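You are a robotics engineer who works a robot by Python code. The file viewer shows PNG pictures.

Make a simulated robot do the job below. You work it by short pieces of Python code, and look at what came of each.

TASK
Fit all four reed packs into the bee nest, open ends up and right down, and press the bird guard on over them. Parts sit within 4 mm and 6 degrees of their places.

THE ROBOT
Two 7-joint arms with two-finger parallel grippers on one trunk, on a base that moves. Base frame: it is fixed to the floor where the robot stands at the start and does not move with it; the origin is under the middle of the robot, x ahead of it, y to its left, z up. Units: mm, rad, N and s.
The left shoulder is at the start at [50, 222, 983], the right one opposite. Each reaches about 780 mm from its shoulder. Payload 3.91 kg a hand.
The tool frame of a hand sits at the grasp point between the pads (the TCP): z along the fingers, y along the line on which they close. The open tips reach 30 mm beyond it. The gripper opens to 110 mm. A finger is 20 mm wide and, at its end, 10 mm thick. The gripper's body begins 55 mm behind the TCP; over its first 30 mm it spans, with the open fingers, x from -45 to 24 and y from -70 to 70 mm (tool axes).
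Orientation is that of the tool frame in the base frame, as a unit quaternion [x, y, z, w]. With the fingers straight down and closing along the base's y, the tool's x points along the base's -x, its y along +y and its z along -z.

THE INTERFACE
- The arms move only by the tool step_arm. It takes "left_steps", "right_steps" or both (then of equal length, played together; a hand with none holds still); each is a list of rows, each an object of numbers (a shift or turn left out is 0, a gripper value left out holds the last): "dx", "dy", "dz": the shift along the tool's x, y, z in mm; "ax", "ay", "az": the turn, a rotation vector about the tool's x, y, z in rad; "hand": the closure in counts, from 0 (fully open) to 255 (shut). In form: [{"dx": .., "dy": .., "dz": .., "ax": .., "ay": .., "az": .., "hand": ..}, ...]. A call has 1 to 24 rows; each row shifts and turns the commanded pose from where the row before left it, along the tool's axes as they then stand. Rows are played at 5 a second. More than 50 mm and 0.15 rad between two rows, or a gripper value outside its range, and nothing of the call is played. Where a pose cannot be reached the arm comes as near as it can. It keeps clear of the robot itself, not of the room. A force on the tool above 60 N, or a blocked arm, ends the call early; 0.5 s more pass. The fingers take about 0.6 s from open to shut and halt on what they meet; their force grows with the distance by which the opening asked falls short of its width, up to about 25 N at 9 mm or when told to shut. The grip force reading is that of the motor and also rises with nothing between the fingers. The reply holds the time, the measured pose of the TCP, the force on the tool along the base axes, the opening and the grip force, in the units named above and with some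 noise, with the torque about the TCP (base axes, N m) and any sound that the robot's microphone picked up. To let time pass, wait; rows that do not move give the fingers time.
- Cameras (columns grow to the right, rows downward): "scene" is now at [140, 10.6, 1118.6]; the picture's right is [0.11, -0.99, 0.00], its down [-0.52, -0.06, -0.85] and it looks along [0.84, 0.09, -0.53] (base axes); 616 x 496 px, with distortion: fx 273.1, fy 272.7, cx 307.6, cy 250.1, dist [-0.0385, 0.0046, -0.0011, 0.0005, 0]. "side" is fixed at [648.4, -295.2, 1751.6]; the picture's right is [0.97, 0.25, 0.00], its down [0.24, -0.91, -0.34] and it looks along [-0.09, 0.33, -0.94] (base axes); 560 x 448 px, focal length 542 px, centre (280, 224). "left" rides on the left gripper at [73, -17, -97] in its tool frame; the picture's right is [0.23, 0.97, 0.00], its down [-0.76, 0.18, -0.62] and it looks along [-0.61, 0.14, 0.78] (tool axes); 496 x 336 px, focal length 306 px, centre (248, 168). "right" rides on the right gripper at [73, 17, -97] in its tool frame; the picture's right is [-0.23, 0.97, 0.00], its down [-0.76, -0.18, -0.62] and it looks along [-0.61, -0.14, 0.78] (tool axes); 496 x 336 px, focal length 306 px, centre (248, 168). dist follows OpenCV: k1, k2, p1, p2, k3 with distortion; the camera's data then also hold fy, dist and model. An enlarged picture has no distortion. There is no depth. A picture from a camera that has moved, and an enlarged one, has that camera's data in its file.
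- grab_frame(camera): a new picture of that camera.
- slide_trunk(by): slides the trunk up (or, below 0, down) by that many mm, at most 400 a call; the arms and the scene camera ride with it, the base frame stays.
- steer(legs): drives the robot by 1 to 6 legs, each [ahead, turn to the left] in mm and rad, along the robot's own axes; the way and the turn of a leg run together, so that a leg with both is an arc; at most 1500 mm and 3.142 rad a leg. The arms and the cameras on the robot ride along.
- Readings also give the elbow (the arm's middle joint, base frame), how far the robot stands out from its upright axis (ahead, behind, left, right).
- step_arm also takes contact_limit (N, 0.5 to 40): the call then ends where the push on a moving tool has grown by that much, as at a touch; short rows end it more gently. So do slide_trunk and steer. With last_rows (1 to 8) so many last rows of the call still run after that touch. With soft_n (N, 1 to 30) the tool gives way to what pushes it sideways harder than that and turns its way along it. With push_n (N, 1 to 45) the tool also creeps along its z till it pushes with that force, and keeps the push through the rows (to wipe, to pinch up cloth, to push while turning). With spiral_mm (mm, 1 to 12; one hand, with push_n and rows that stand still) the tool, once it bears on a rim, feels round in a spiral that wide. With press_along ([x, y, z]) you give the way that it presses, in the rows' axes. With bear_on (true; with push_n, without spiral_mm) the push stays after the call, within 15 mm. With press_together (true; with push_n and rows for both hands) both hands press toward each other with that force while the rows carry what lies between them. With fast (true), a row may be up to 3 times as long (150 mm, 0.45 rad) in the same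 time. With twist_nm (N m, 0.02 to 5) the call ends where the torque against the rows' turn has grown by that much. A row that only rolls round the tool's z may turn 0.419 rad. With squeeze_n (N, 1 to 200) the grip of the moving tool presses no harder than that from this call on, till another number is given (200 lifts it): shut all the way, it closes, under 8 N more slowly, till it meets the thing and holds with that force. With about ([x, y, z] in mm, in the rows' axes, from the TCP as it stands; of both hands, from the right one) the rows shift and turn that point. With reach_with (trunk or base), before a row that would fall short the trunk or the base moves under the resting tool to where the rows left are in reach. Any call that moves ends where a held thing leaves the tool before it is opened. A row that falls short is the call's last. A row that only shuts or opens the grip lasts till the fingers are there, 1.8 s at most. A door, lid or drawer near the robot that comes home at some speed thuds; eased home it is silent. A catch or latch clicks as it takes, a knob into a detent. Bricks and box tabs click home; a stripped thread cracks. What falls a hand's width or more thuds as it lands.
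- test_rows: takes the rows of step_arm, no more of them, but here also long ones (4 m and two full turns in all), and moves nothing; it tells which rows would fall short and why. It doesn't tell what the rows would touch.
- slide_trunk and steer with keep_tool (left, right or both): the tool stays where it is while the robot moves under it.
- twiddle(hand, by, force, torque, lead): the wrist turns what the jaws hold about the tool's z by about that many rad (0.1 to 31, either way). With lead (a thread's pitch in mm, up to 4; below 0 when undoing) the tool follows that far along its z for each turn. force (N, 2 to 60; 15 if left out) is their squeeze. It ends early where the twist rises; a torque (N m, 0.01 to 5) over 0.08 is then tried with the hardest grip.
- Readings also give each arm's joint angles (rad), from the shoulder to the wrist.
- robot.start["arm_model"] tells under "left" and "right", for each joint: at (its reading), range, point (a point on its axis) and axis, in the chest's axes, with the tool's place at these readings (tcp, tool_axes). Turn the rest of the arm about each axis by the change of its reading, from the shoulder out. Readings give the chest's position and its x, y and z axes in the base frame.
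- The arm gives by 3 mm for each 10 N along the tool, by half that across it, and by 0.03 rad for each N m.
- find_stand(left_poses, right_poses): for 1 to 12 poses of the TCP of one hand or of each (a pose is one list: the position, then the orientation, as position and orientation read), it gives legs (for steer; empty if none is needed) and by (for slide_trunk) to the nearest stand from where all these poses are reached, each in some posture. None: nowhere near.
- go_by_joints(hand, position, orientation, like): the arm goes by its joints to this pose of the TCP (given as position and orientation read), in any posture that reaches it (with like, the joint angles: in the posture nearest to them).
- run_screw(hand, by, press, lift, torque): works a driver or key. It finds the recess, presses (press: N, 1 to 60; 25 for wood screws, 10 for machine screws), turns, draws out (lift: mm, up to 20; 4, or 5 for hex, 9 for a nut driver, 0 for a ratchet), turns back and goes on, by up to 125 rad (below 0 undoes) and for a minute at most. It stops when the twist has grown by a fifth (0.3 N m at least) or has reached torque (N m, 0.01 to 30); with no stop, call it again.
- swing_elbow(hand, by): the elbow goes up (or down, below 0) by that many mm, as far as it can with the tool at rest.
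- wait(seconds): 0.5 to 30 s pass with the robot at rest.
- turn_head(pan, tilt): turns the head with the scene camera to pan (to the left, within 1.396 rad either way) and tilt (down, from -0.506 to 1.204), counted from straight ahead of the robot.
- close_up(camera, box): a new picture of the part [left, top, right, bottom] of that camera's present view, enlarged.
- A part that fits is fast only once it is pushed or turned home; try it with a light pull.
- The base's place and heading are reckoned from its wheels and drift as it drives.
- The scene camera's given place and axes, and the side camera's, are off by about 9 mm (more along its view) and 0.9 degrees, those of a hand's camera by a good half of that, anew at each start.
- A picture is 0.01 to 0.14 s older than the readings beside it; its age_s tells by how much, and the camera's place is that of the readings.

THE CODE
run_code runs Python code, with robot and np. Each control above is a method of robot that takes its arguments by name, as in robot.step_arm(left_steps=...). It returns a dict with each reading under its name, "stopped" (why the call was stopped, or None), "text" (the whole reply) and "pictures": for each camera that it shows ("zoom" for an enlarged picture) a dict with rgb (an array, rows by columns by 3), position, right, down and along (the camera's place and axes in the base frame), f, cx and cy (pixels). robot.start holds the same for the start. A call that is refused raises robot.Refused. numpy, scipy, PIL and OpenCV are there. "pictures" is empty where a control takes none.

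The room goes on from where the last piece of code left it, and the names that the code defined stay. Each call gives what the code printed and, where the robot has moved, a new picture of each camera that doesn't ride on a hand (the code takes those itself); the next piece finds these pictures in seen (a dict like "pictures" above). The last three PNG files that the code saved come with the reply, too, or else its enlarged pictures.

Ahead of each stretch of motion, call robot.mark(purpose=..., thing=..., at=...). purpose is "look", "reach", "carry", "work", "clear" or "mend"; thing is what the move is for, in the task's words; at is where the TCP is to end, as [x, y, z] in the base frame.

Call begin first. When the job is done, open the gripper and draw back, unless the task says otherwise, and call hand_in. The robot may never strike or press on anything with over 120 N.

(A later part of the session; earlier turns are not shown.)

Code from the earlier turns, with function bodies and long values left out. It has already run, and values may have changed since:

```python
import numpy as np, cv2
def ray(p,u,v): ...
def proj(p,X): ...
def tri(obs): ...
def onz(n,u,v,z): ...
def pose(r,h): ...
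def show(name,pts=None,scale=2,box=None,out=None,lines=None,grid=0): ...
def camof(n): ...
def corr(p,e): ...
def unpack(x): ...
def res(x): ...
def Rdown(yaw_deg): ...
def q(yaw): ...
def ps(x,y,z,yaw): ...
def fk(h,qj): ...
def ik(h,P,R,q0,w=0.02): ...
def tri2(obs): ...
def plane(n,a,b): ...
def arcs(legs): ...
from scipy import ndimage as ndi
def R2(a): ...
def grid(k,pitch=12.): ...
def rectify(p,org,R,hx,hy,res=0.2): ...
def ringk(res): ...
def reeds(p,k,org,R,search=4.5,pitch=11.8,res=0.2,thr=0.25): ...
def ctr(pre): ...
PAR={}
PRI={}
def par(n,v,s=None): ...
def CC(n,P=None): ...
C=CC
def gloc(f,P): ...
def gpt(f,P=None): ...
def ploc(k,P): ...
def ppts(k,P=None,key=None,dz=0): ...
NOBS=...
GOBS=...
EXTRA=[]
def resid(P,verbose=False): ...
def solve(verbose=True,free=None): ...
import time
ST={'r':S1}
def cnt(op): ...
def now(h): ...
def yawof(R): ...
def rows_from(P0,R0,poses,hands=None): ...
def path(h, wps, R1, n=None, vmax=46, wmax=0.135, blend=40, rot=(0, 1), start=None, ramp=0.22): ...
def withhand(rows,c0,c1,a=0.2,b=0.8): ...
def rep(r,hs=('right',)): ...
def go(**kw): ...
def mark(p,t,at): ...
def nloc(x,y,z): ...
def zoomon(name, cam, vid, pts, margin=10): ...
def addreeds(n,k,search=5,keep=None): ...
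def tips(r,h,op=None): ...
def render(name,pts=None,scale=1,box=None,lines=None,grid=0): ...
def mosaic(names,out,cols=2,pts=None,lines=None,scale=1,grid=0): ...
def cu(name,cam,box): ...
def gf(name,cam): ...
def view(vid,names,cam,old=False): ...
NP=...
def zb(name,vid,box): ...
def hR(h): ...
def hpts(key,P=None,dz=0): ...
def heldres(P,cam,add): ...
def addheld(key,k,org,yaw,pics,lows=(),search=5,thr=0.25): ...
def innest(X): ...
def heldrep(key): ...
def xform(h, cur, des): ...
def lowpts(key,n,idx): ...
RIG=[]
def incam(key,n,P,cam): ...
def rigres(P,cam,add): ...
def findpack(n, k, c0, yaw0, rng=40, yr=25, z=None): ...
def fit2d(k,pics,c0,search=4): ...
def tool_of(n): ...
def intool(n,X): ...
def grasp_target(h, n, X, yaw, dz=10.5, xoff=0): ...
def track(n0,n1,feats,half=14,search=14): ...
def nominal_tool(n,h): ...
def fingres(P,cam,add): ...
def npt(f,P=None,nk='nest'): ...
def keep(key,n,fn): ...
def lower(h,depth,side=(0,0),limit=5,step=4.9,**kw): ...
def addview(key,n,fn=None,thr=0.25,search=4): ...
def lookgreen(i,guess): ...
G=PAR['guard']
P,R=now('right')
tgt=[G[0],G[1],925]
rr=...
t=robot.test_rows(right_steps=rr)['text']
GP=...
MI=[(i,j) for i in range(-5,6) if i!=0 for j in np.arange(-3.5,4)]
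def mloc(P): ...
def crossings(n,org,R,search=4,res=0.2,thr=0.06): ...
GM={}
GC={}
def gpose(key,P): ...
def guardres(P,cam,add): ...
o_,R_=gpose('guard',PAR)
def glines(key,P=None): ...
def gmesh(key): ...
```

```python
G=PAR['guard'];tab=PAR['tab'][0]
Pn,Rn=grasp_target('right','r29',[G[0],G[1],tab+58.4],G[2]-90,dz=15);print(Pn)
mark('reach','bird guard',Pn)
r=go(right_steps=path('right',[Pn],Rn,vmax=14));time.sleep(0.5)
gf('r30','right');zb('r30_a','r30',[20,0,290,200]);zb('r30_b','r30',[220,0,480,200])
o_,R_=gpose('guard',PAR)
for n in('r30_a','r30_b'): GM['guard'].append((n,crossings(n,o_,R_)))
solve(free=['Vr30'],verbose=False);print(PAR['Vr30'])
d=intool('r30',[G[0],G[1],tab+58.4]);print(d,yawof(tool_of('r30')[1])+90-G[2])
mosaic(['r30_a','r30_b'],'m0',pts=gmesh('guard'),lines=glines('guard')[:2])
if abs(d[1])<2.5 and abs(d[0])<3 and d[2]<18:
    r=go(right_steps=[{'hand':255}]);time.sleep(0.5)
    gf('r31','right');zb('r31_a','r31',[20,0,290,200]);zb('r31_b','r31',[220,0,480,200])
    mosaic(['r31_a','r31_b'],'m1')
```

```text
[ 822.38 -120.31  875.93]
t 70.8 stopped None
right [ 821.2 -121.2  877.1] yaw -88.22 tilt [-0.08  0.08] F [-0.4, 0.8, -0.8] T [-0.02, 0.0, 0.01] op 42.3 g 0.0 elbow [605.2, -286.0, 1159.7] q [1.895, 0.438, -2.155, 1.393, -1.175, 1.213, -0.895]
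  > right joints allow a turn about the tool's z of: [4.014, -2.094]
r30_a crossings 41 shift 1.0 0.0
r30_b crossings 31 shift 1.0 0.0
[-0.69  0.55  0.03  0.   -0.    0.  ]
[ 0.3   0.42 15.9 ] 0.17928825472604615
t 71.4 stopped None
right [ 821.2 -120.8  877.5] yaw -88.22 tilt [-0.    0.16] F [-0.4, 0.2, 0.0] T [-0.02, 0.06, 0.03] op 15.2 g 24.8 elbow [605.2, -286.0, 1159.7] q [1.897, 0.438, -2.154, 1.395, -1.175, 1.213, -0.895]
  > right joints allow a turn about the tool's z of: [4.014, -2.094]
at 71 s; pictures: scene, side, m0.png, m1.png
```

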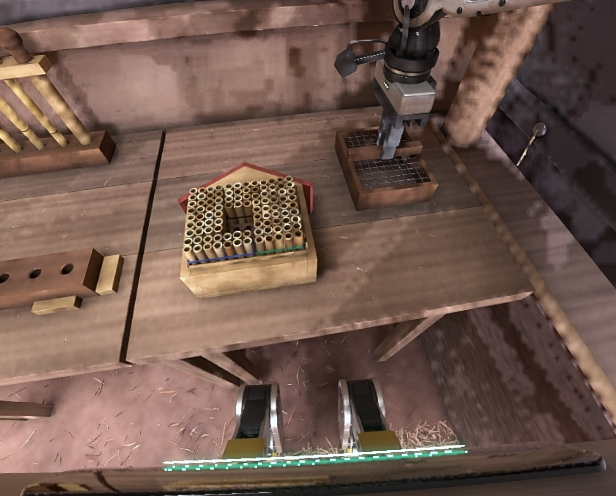

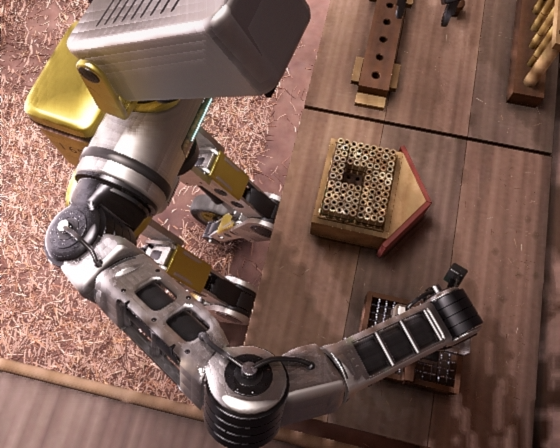

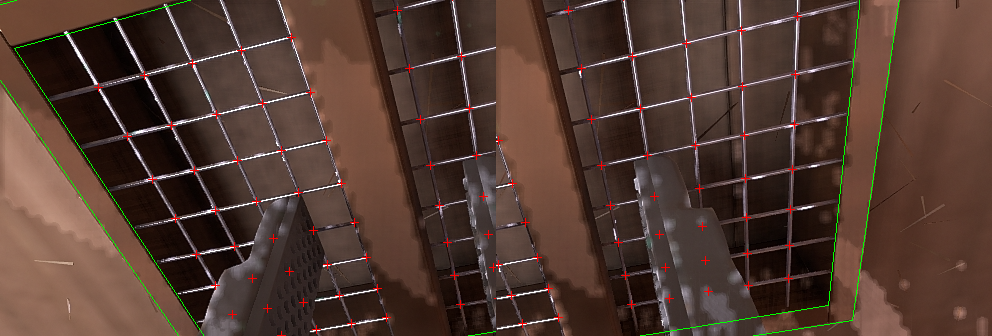

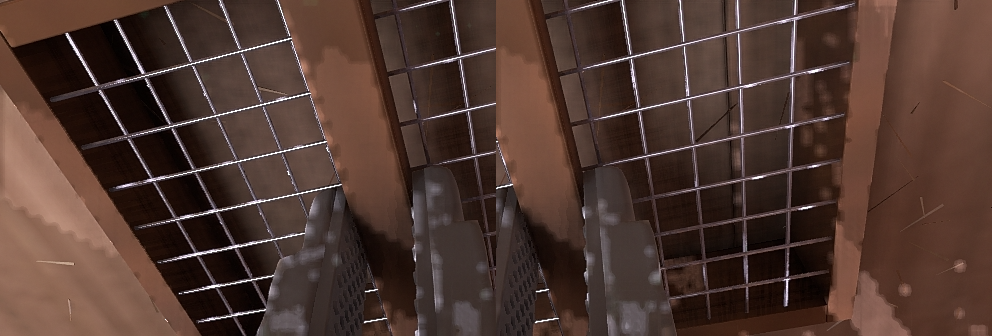

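```python
o_,R_=gpose('guard',PAR)
par('g31',[*o_,PAR['guard'][2],0,0],[3,3,.6,2,.3,.3])
GM['g31']=[(n,crossings(n,o_,R_)) for n in('r31_a','r31_b')]
solve(free=['g31'],verbose=True)
Pt,Rt=tool_of('r31');dg=Rt.T@(PAR['g31'][:3]-Pt);dRg=Rt.T@hR(PAR['g31']);print(dg)
P,R=now('right')
Rn=R2(PAR['nest'][2]+90)@dRg.T;tgt=nloc(0,0,909)-Rn@dg
rr=path('right',[[P[0],P[1],998],[tgt[0],tgt[1],998],tgt],Rn,rot=(0.17,.95),blend=45,vmax=40,wmax=0.14)
t=robot.test_rows(right_steps=rr)['text'];print(len(rr),t,tgt)
if t.startswith('every'):
    mark('carry','bird guard',[tgt[0],tgt[1],944])
    r=go(right_steps=rr);time.sleep(0.5)
    gf('r32','right');gf('c32','scene');gf('s32','side')
    zb('r32_a','r32',[20,0,290,200]);zb('r32_b','r32',[220,0,480,200]);zb('c32_n','c32',[170,160,325,305]);zb('c32_a','c32',[155,140,335,300]);zb('s32_n','s32',[300,125,440,265])
    Pt,Rt=tool_of('r32');Rg=Rt@dRg
    par('g32',[*(Pt+Rt@dg),PAR['nest'][2]+90,0,0],[5,5,5,2,2,2])
    mosaic(['r32'],'m0',pts=np.vstack([gmesh('g32')]),lines=glines('g32')[:2],scale=2,grid=20)
    mosaic(['c32_a'],'m1',pts=np.vstack([NP(),gmesh('g32')]),lines=glines('g32')[::2],scale=2,grid=20)
```

```text
r31_a crossings 35 shift 0.6000000000000001 0.2
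r31_b crossings 31 shift 0.6000000000000001 0.2
g31 [ 821.02 -121.97  802.32    1.7    -0.45   -0.04] +- [0.08 0.13 0.11 0.06 0.16 0.13]
[-0.46  0.43 74.83]
18 every row is in reach [675.26 118.8  983.83]
t 75.4 stopped None
right [677.3 119.1 982.6] yaw 1.03 tilt [-0.57 -0.58] F [0.1, 0.3, -1.1] T [-0.04, 0.01, 0.01] op 15.3 g 25.0 elbow [617.3, -158.4, 1211.3] q [2.035, 0.016, -1.749, 1.604, -1.096, 1.414, -1.744]
  > right joints allow a turn about the tool's z of: [3.142, -1.222]
at 75 s; pictures: scene, side, m0.png, m1.png
```

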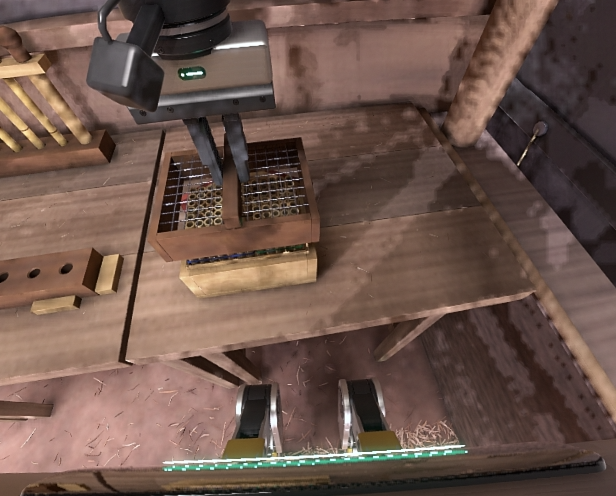

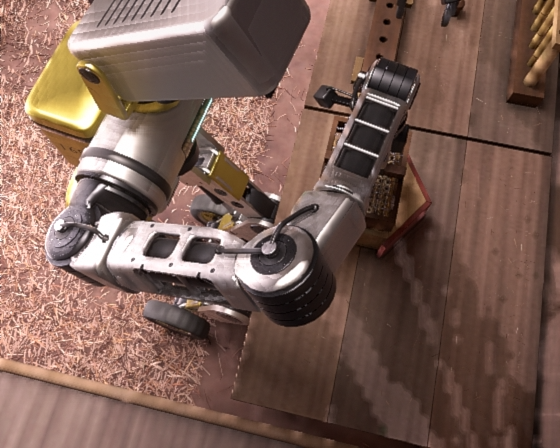

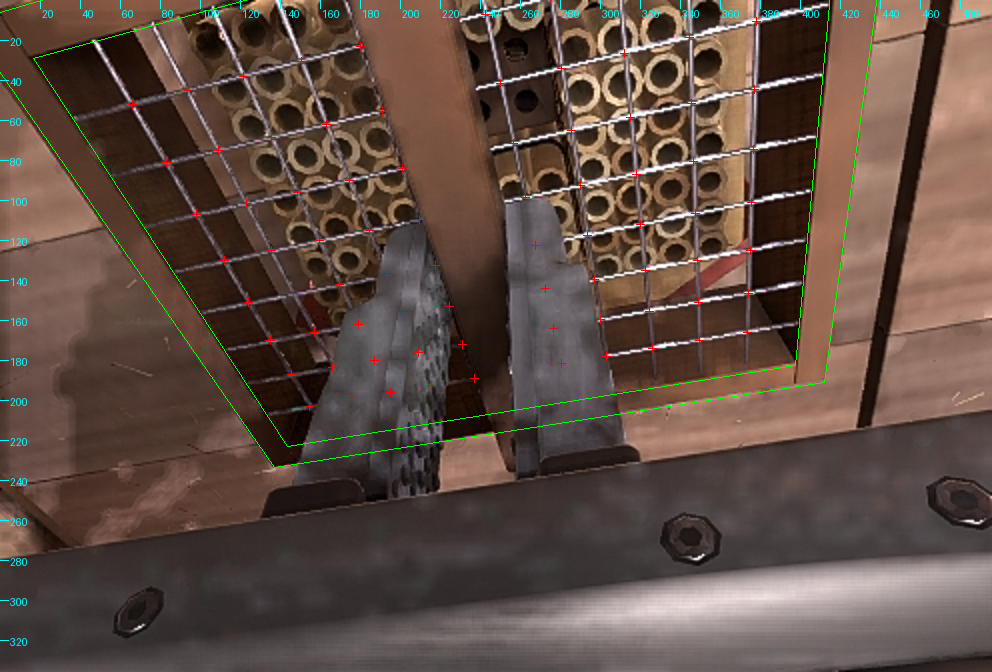

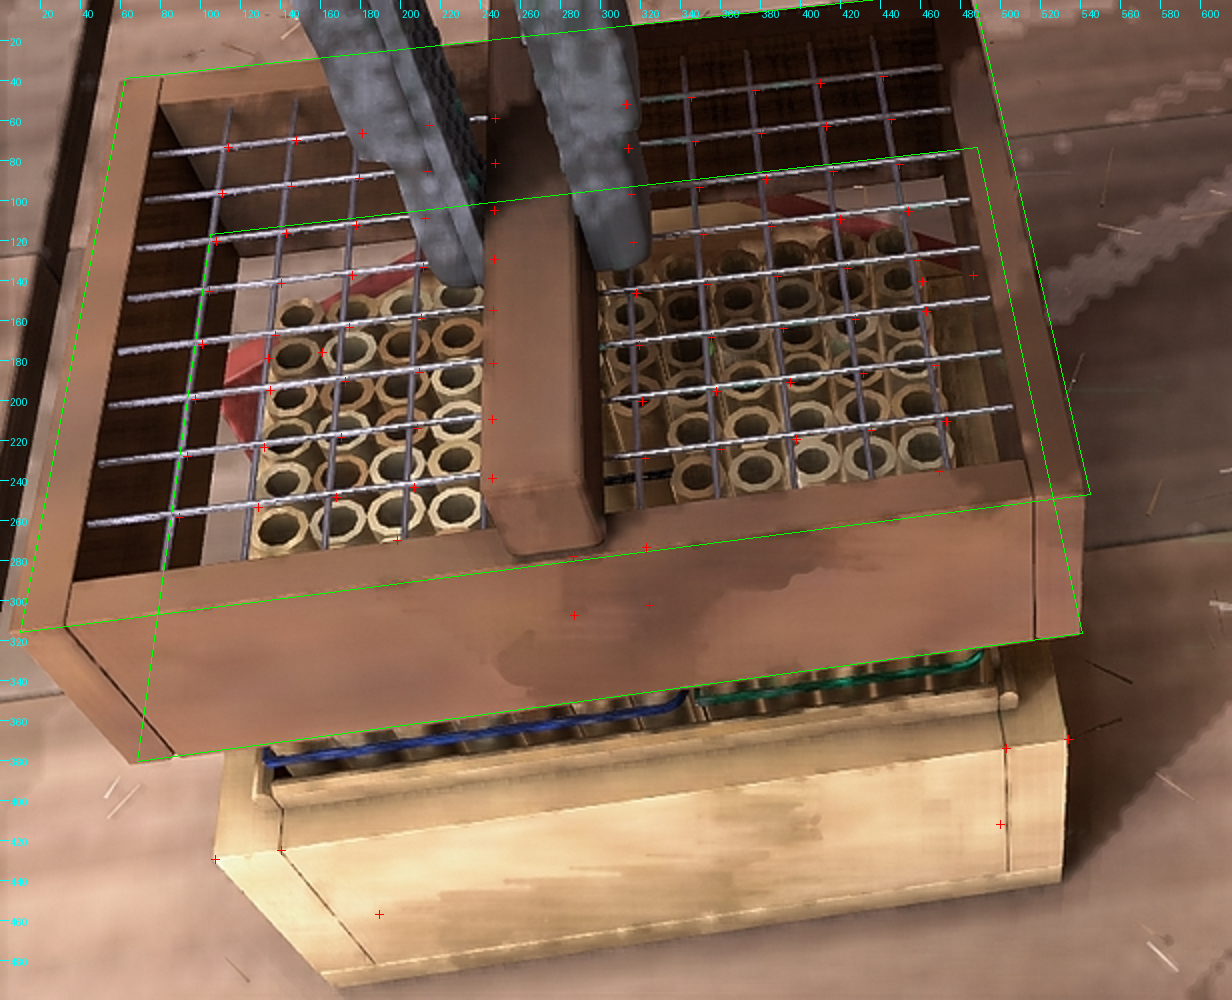

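```python
o_,R_=gpose('g32',PAR)
GM['g32']=[(n,crossings(n,o_,R_,thr=0.1)) for n in('r32_a','r32_b','c32_a')]
GC['g32']={'c32_a':{'bot.FL':(66,381.5),'bot.NL':(540.5,317),'top.FL':(4,317),'top.NL':(542.5,247.5),'in.FL':(36,290.5),'in.NL':(512,230),'top.FR':(60.5,40),'in.FR':(79.5,52)}}
track('c13_n','c32_n',{f:p for f,p in NOBS['c13_n'].items() if f in('top.NL','seam.NL','top.NR','seam.NR','bot.NR','bot.NL')})
addview('sbrown','r32_b',thr=0.2,search=3);addview('sgreen','r32_a',lambda t,u,v:u<290,thr=0.2,search=3);addview('sblack','r32_a',lambda t,u,v:u<290 and v<240 and t//4<2,thr=0.2,search=3)
RIG.append((('g31','r31'),('g32','r32')))
s=solve(free=['g31','g32','Vr31','Vr32','Vc32'])
def grep(key):
    h=PAR[key];print(key,'foot',innest(h[:3]),'yaw rel',h[3]-PAR['nest'][2]-90,'tilt',h[4:])
grep('g32');print(PAR['Vr32'])
guardres(PAR,C,lambda tag,e,s:print(tag,np.mean(e,0),np.abs(e).max().round(1)) if tag[0] in('g31','g32') else 0)
heldres(PAR,C,lambda tag,e,s:print(tag,np.mean(e,0),np.abs(e).max().round(1)) if '32' in tag[1] else 0)
SP=lambda:np.vstack([hpts(k_) for k_ in('sblue','sbrown','sblack','sgreen')])
mosaic(['r32_a','r32_b','c32_a','s32_n'],'m0',pts=SP(),lines=glines('g32'))
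```

```text
r32_a crossings 32 shift 0.0 0.0
r32_b crossings 30 shift 0.0 0.0
c32_a crossings 63 shift 1.2000000000000002 -1.0
c32_n {'top.NL': [-0.1, -0.2], 'seam.NL': [0.3, -0.5], 'top.NR': [-0.4, -0.6], 'seam.NR': [-0.6, -0.8], 'bot.NR': [-0.7, -1.8], 'bot.NL': [1.9, -0.8]}
sbrown r32_b 26
sgreen r32_a 14
sblack r32_a 4
g31 [ 820.97 -121.87  802.47    1.7    -0.38   -0.  ] +- [0.65 0.66 0.45 0.1  0.14 0.12]
g32 [674.87 117.79 908.38  91.08  -0.24   0.23] +- [0.13 0.09 0.21 0.07 0.1  0.12]
g32 foot [ -0.22  -0.96 908.38] yaw rel -0.010958389139375413 tilt [-0.24  0.23]
[ 0.94  0.3  -0.18  0.   -0.    0.  ]
('g31', 'r31_a') [-0.05  0.02] 3.1
('g31', 'r31_b') [-0.07 -0.1 ] 2.4
('g32', 'r32_a') [-0.11  0.03] 2.1
('g32', 'r32_b') [0.05 0.05] 2.6
('g32', 'c32_a') [0.02 0.19] 2.1
('g32', 'c32_a', 'c') [ 0.16 -1.8 ] 3.1
('sbrown', 'r32_b') [-0.07 -0.02] 1.2
('sblack', 'r32_a') [ 0.07 -0.41] 2.0
('sgreen', 'r32_a') [ 0.15 -0.06] 2.8
at 75 s; pictures: m0.png
```

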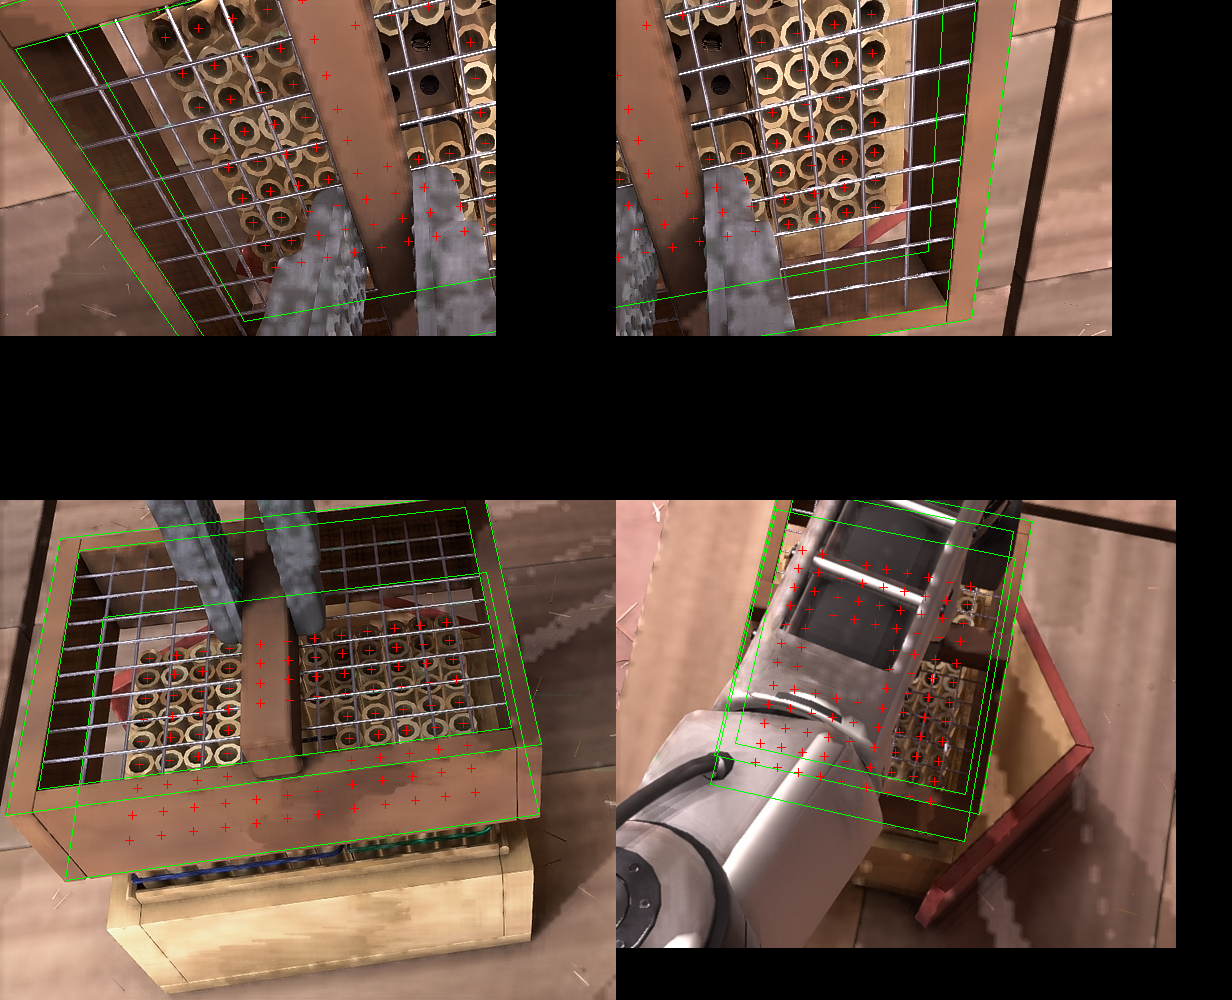

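```python
par('moff',[0,0],[.7,.7])
def mloc(P):
    a,b_,z=P['mesh'];return np.array([[i*a+P['moff'][0],j*b_+P['moff'][1],z] for i,j in MI])
s=solve(free=['guard','gdim','mesh','moff','g31','g32','Vr29','Vr30','Vr31','Vr32','Vc32']);grep('g32')
guardres(PAR,C,lambda tag,e,s:print(tag,np.mean(e,0),np.abs(e).max().round(1)) if len(tag)==3 else 0)
cur=PAR['g32'].copy();des=np.array([*nloc(0,0,879.5),PAR['nest'][2]+90,0,0])
Pn,Rn=xform('right',cur,des);P,R=now('right');print(Pn-P)
poses=[(P+(Pn-P)*[f,f,g],Rn) for f,g in[(.8,.15),(1,.32),(1,.49),(1,.66),(1,.83),(1,1)]]
r=go(right_steps=rows_from(P,R,poses),contact_limit=5);time.sleep(0.5)
def lookguard(i,guess):
    R_,C_,S_='r%d'%i,'c%d'%i,'s%d'%i;k='g%d'%i
    gf(R_,'right');gf(C_,'scene');gf(S_,'side')
    zb(R_+'_a',R_,[20,0,290,200]);zb(R_+'_b',R_,[220,0,480,200]);zb(C_+'_n',C_,[170,160,325,305]);zb(C_+'_a',C_,[155,150,335,300]);zb(S_+'_n',S_,[300,125,440,265])
    zb(C_+'_l1',C_,[160,230,225,298]);zb(C_+'_l2',C_,[275,215,335,285])
    par(k,guess,[5,5,5,2,2,2]);o_,Rg=gpose(k,PAR)
    GM[k]=[(n,crossings(n,o_,Rg,thr=0.1)) for n in(R_+'_a',R_+'_b',C_+'_a')]
    track('c13_n',C_+'_n',{f:p for f,p in NOBS['c13_n'].items() if f in('top.NL','seam.NL','top.NR','seam.NR','bot.NR','bot.NL')})
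    addview('sbrown',R_+'_b',thr=0.2,search=3);addview('sgreen',R_+'_a',lambda t,u,v:u<290,thr=0.2,search=3)
    solve(free=[k,'V'+R_,'V'+C_],verbose=False);grep(k)
    mosaic([C_+'_l1',C_+'_l2',R_+'_b',S_+'_n'],'m0',pts=NP(),lines=glines(k)[::2],grid=20)
lookguard(33,des)
```

```text
guard [ 820.5  -121.25    1.63] +- [0.16 0.15 0.03]
gdim [85.09 67.35 40.81  7.68 58.44  8.56] +- [0.14 0.14 0.22 0.1  0.1  0.17]
mesh [12.78 13.11 38.44] +- [0.01 0.01 0.07]
moff [-0.13 -0.5 ] +- [0.15 0.16]
g31 [ 821.11 -121.28  802.54    1.7    -0.23    0.01] +- [0.66 0.67 0.44 0.1  0.14 0.12]
g32 [674.24 117.93 908.49  91.09  -0.24   0.36] +- [0.21 0.18 0.23 0.07 0.09 0.12]
g32 foot [ -0.84  -0.81 908.49] yaw rel -0.007892848684491582 tilt [-0.24  0.36]
('guard', 'c29_g1', 'c') [ 0.3  -0.19] 1.3
('guard', 'r29_b', 'c') [-0.2  -1.02] 1.1
('g32', 'c32_a', 'c') [-0.33 -0.71] 2.1
[  0.37   0.52 -28.97]
t 77.0 stopped None
right [676.2 119.8 954.2] yaw 1.15 tilt [ 0.   -0.11] F [-0.2, 0.2, -1.6] T [-0.01, 0.01, 0.01] op 15.3 g 24.8 elbow [623.3, -157.9, 1203.0] q [2.0, 0.01, -1.803, 1.644, -1.147, 1.337, -1.719]
  > right joints allow a turn about the tool's z of: [3.316, -1.222]
r33_a crossings 32 shift 0.6000000000000001 0.4
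r33_b crossings 30 shift 0.2 0.4
c33_a crossings 71 shift -0.4 0.4
  lost c33_n top.NL 0.74
  lost c33_n seam.NL 0.65
  lost c33_n top.NR 0.78
  lost c33_n seam.NR 0.49
c33_n {'bot.NR': [-0.8, -1.6], 'bot.NL': [1.9, -0.7]}
sbrown r33_b 27
sgreen r33_a 18
g33 foot [ -0.39  -0.13 878.96] yaw rel 0.013570657110264506 tilt [ 0.12 -0.16]
at 77 s; pictures: scene, side, m0.png
```

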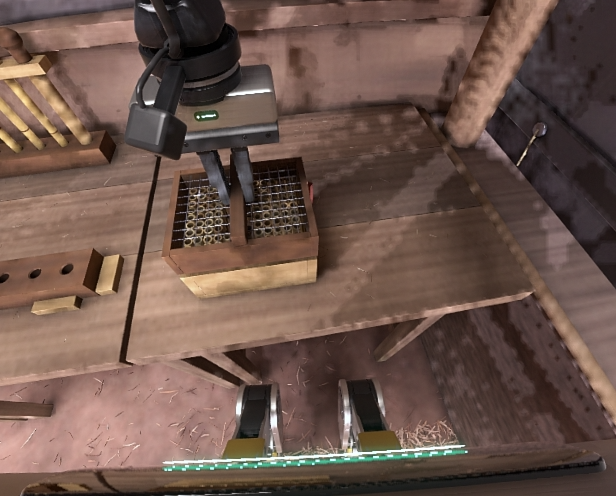

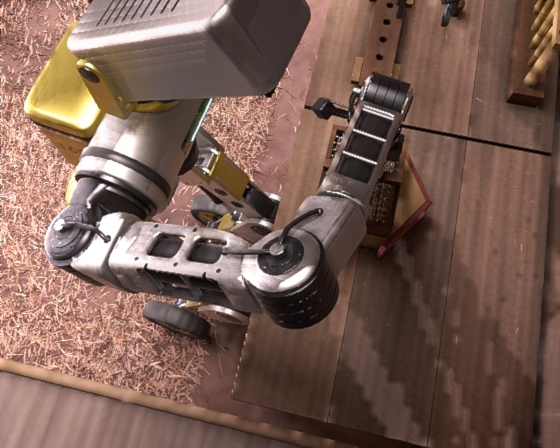

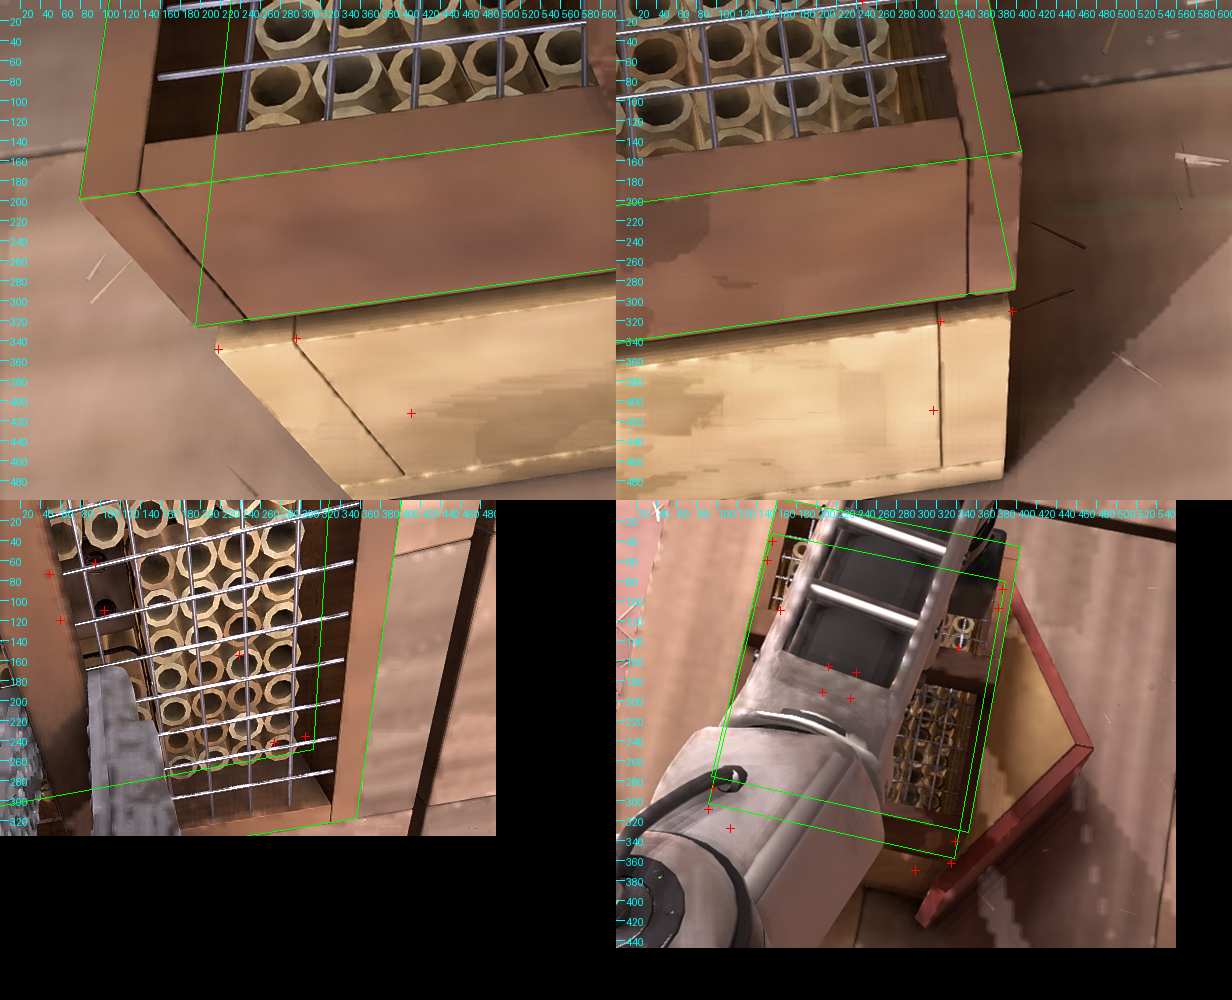

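```python
P,R=now('right');zs=P[2]-(PAR['g33'][2]-(PAR['tab'][0]+PAR['ndim'][3]));print('seated TCP z',zs)
mark('work','bird guard',[P[0],P[1],zs])
r=lower('right',12,side=(0.3,0.1),limit=6,step=2.);time.sleep(0.5)
g=PAR['g33'].copy();g[:3]+=now('right')[0]-P
lookguard(34,g)
```

```text
seated TCP z 944.7447466847009
t 78.4 stopped None
right [676.4 120.1 945.7] yaw 1.15 tilt [ 0.   -0.11] F [-0.8, 0.3, 3.6] T [0.0, 0.16, 0.0] op 15.3 g 25.3 elbow [622.6, -158.0, 1197.8] q [1.984, 0.007, -1.813, 1.646, -1.161, 1.323, -1.716]
  > right joints allow a turn about the tool's z of: [3.491, -1.222]
  > heard: snap
r34_a crossings 35 shift -0.4 -0.2
r34_b crossings 30 shift 0.2 -0.2
c34_a crossings 67 shift 0.2 -0.8
  lost c34_n top.NL 0.58
  lost c34_n seam.NL 0.66
  lost c34_n seam.NR 0.6
c34_n {'top.NR': [0.0, 0.6], 'bot.NR': [-0.8, -1.8], 'bot.NL': [3.1, -0.5]}
sbrown r34_b 28
sgreen r34_a 18
g34 foot [ -0.15   0.41 870.84] yaw rel 0.09909959999937712 tilt [ 0.05 -0.13]
at 78 s; pictures: scene, side, m0.png
```

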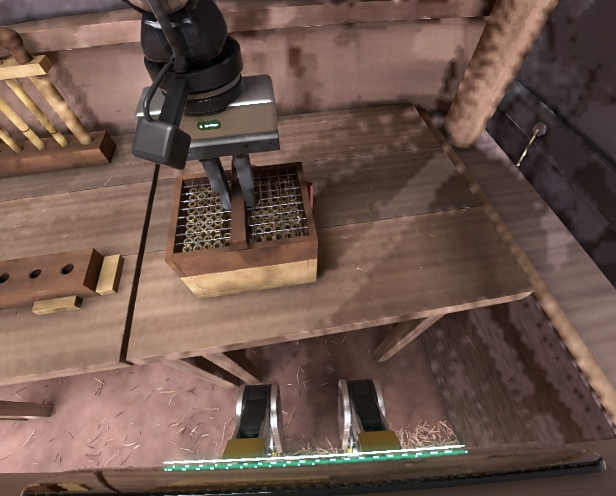

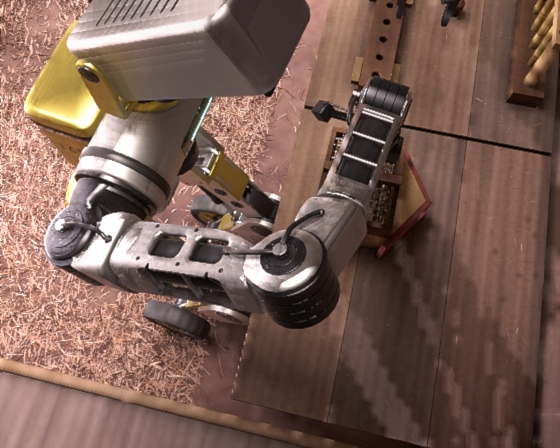

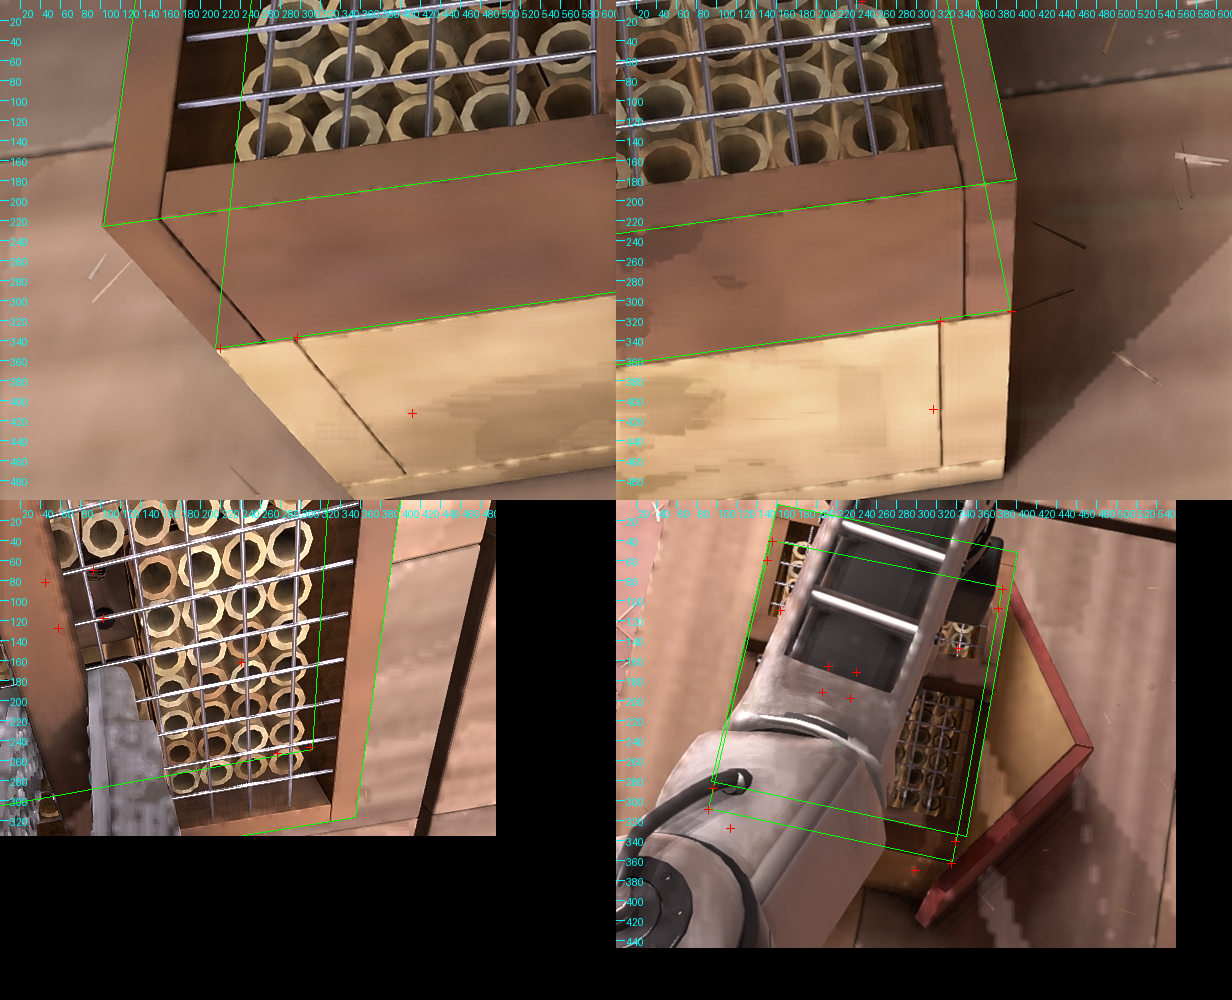

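```python
P,R=now('right')
r=go(right_steps=[{'dz':0.}]*5,push_n=20);time.sleep(0.5)
g=PAR['g34'].copy();g[:3]+=now('right')[0]-P
lookguard(35,g)
```

```text
t 79.6 stopped None
right [676.3 120.  945.5] yaw 1.15 tilt [0.34 0.12] F [-0.9, -0.8, 17.5] T [-0.04, 0.02, -0.04] op 15.3 g 25.5 elbow [622.6, -158.0, 1197.8] q [1.984, 0.009, -1.813, 1.649, -1.168, 1.318, -1.71]
  > right joints allow a turn about the tool's z of: [3.665, -1.222]
r35_a crossings 33 shift 1.6 0.8
r35_b crossings 32 shift 1.0 1.0
c35_a crossings 67 shift 0.0 -0.8
  lost c35_n top.NL 0.54
  lost c35_n seam.NL 0.57
  lost c35_n seam.NR 0.6
c35_n {'top.NR': [-0.1, 0.2], 'bot.NR': [-0.9, -2.0], 'bot.NL': [1.7, -0.6]}
sbrown r35_b 28
sgreen r35_a 18
g35 foot [ -0.11   0.4  870.74] yaw rel 0.06711740871256211 tilt [-0.   -0.15]
at 80 s; pictures: scene, side, m0.png
```

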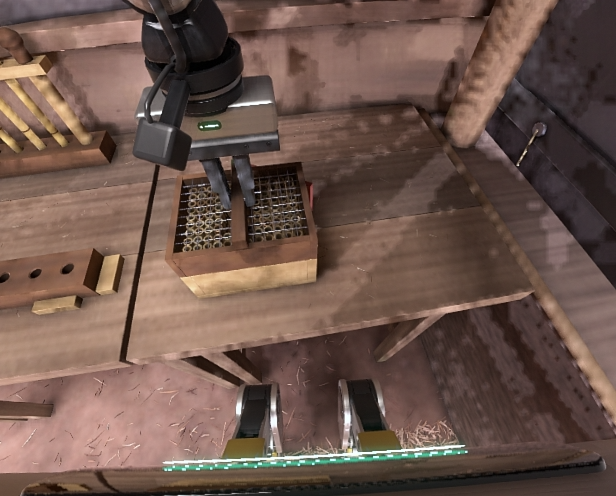

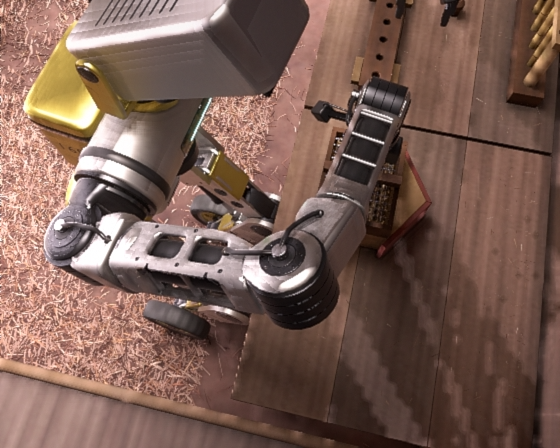

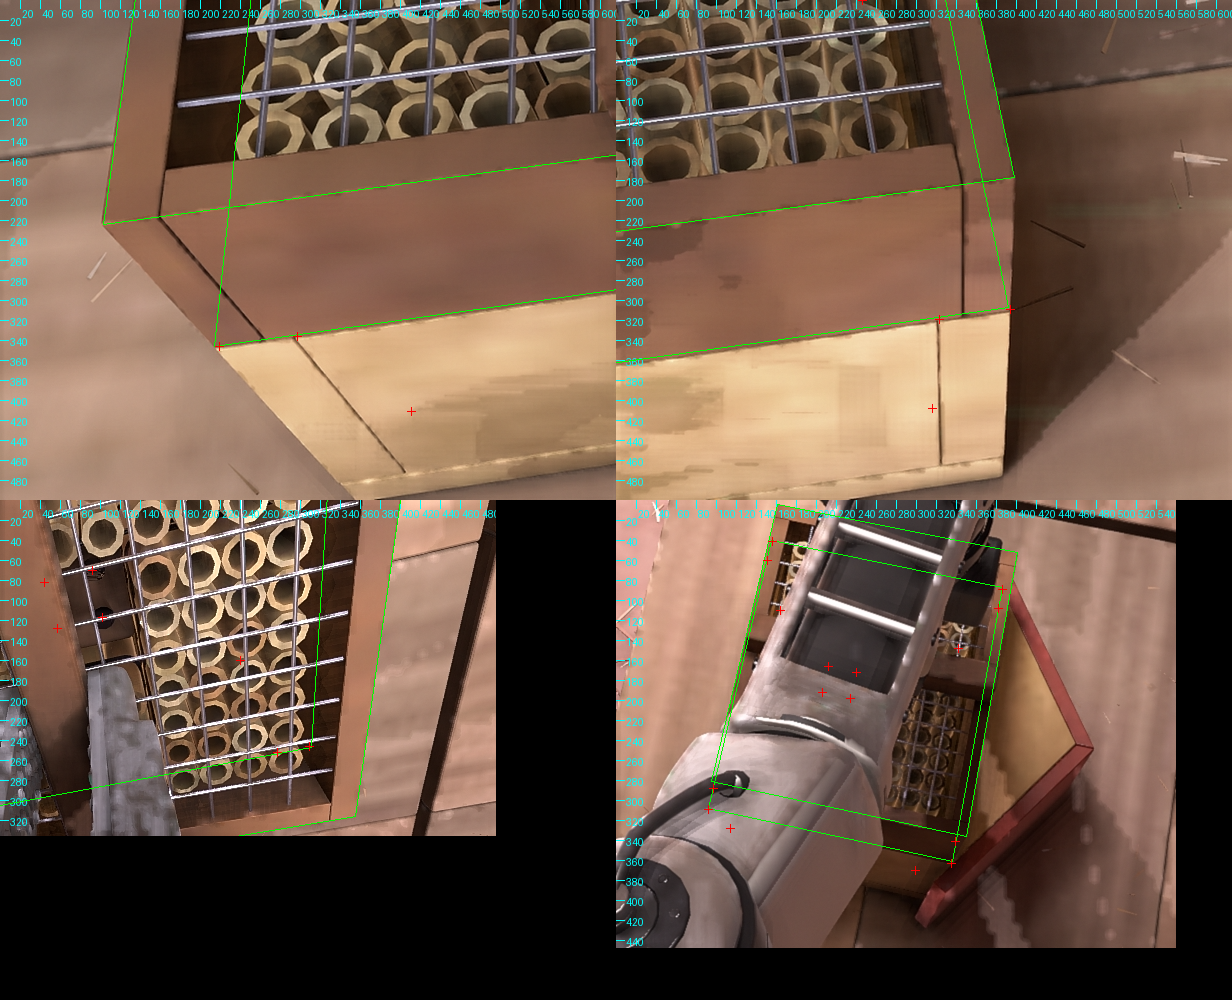

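```python
r=robot.wait(seconds=0.5);ST['r']=r;rep(r)
```

```text
t 80.1 stopped None
right [676.3 120.  945.5] yaw 1.15 tilt [0.34 0.12] F [-1.6, -1.1, 17.1] T [-0.04, 0.02, 0.02] op 15.3 g 24.7 elbow [622.6, -158.0, 1197.8] q [1.984, 0.009, -1.813, 1.649, -1.168, 1.318, -1.71]
at 80 s; pictures: scene, side
```

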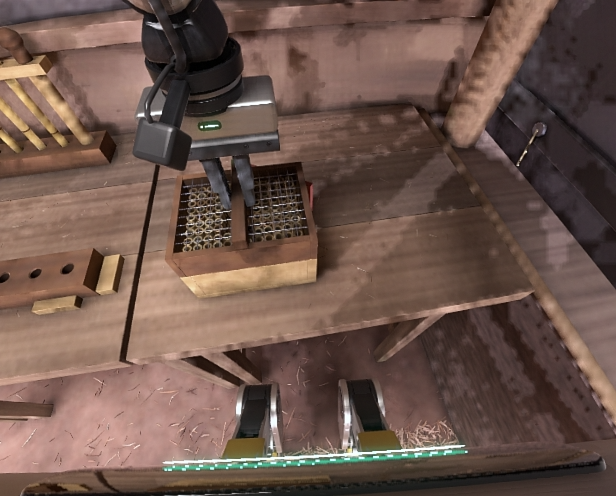

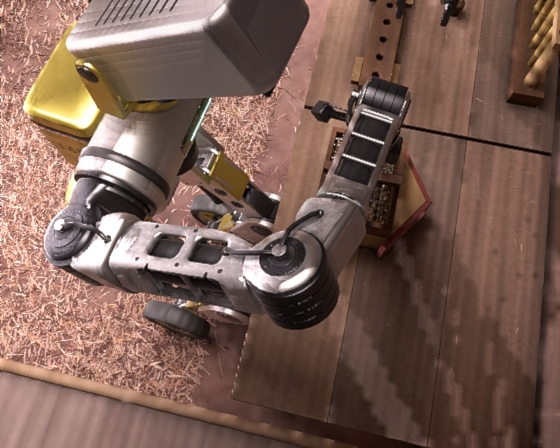

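```python
r=go(right_steps=[{'dz':-2.2},{'dz':-2.2}])
F=r['right_contact_force'][2]
if F>-3:
    k_=max(17.1-F,8)/4.4;step=min((F+3.5)/k_,3.5);print(k_,step)
    r=go(right_steps=[{'dz':-step},{'dz':0.},{'dz':0.}])
g=PAR['g35'].copy();lookguard(36,g)
```

```text
t 80.8 stopped None
right [676.3 120.  945.5] yaw 1.15 tilt [0.11 0.12] F [-0.2, 2.1, 7.6] T [-0.04, 0.01, 0.0] op 15.3 g 24.8 elbow [623.9, -157.1, 1197.9] q [1.983, 0.009, -1.812, 1.649, -1.166, 1.321, -1.71]
  > right joints allow a turn about the tool's z of: [3.491, -1.222]
2.159090909090909 3.5
t 81.5 stopped None
right [676.3 120.  945.5] yaw 1.15 tilt [0.11 0.12] F [0.8, 2.8, 1.3] T [0.07, -0.01, 0.0] op 15.3 g 25.1 elbow [626.6, -159.5, 1198.1] q [1.984, 0.01, -1.812, 1.651, -1.168, 1.321, -1.71]
  > right joints allow a turn about the tool's z of: [3.491, -1.222]
r36_a crossings 33 shift 1.4000000000000001 1.0
r36_b crossings 32 shift 0.8 1.2000000000000002
c36_a crossings 69 shift 0.0 -0.6000000000000001
  lost c36_n top.NL 0.6
  lost c36_n seam.NL 0.67
  lost c36_n seam.NR 0.58
c36_n {'top.NR': [-0.1, 0.5], 'bot.NR': [-0.8, -1.6], 'bot.NL': [3.0, -0.7]}
sbrown r36_b 28
sgreen r36_a 18
g36 foot [ -0.1    0.4  870.74] yaw rel 0.056110047645262284 tilt [-0.01 -0.15]
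at 82 s; pictures: scene, side, m0.png
```

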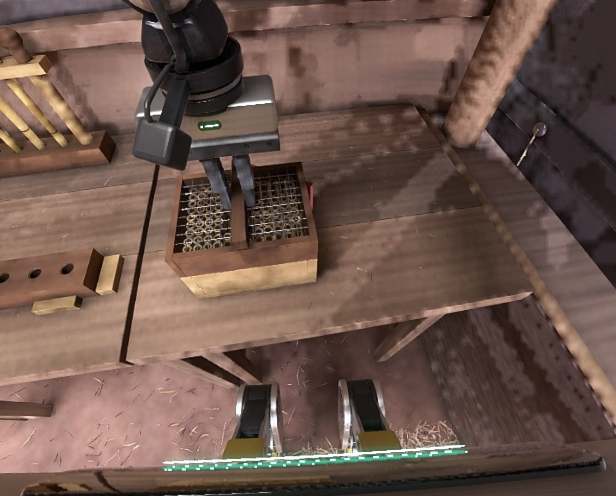

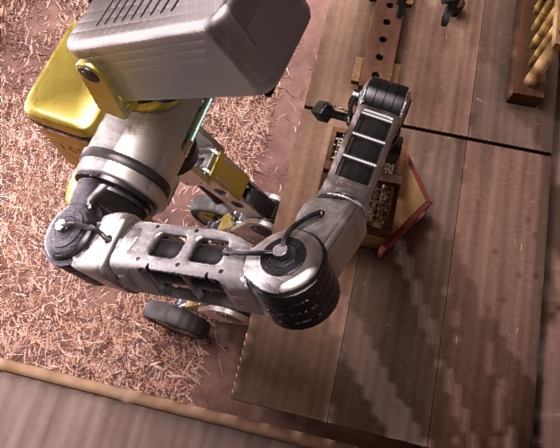

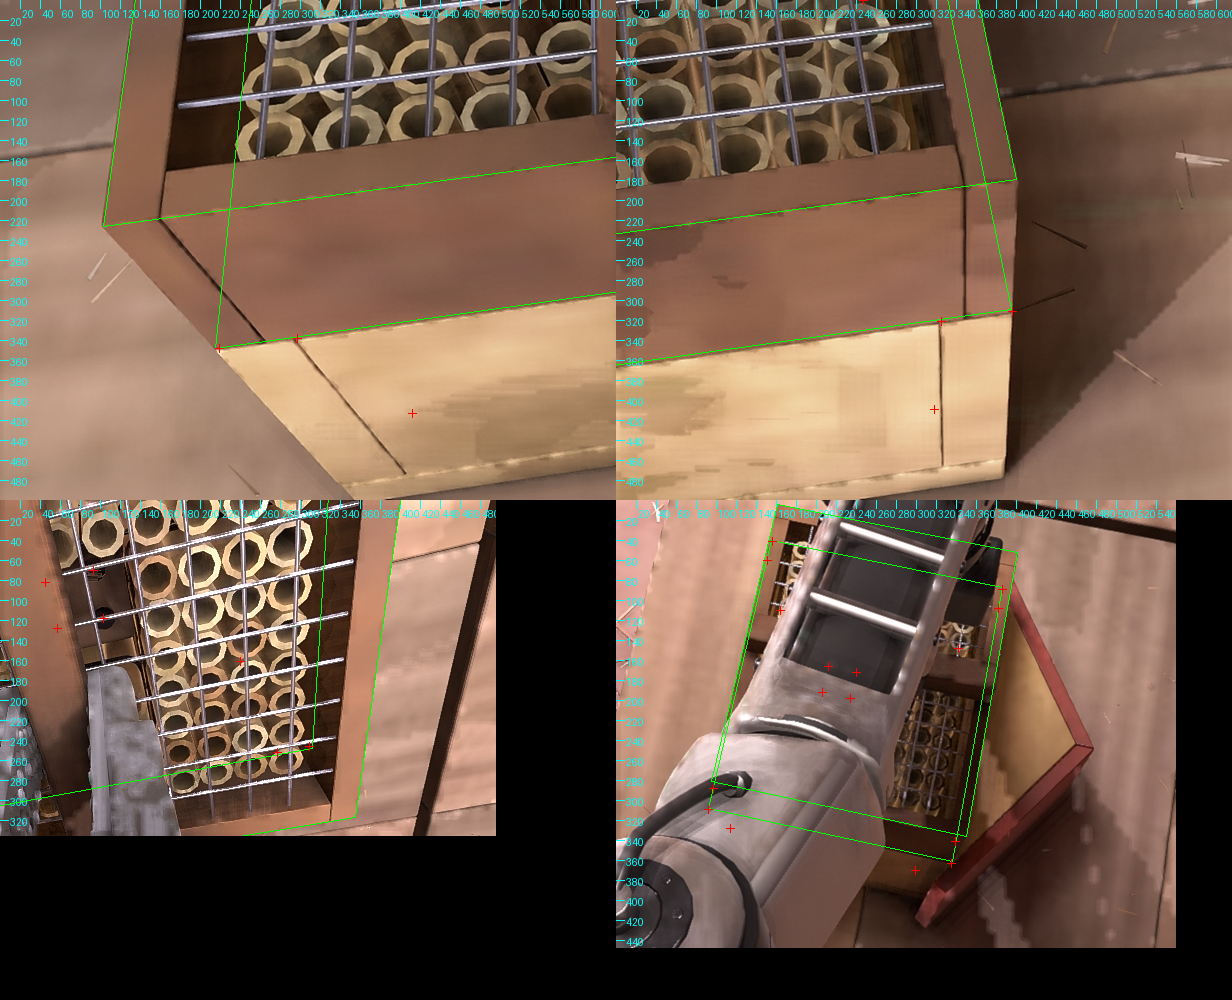

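```python
r=go(right_steps=[{'dz':-2.8,'dy':0.6},{'dz':0.},{'dz':0.}])
lookguard(37,PAR['g36'].copy())
```

```text
t 82.2 stopped None
right [676.4 120.  945.5] yaw 1.15 tilt [0.11 0.  ] F [-0.7, 0.2, -6.1] T [0.07, -0.11, 0.06] op 15.3 g 25.1 elbow [625.3, -155.8, 1200.3] q [1.984, 0.009, -1.81, 1.651, -1.168, 1.323, -1.71]
  > right joints allow a turn about the tool's z of: [3.491, -1.222]
r37_a crossings 33 shift -0.2 0.2
r37_b crossings 31 shift 0.0 0.2
c37_a crossings 70 shift 0.0 -0.6000000000000001
  lost c37_n top.NL 0.61
  lost c37_n seam.NL 0.63
  lost c37_n seam.NR 0.63
c37_n {'top.NR': [0.1, 0.2], 'bot.NR': [-0.8, -2.2], 'bot.NL': [2.2, -0.7]}
sbrown r37_b 28
sgreen r37_a 18
g37 foot [ -0.16   0.4  870.78] yaw rel 0.08695732273278622 tilt [ 0.02 -0.07]
at 82 s; pictures: scene, side, m0.png
```

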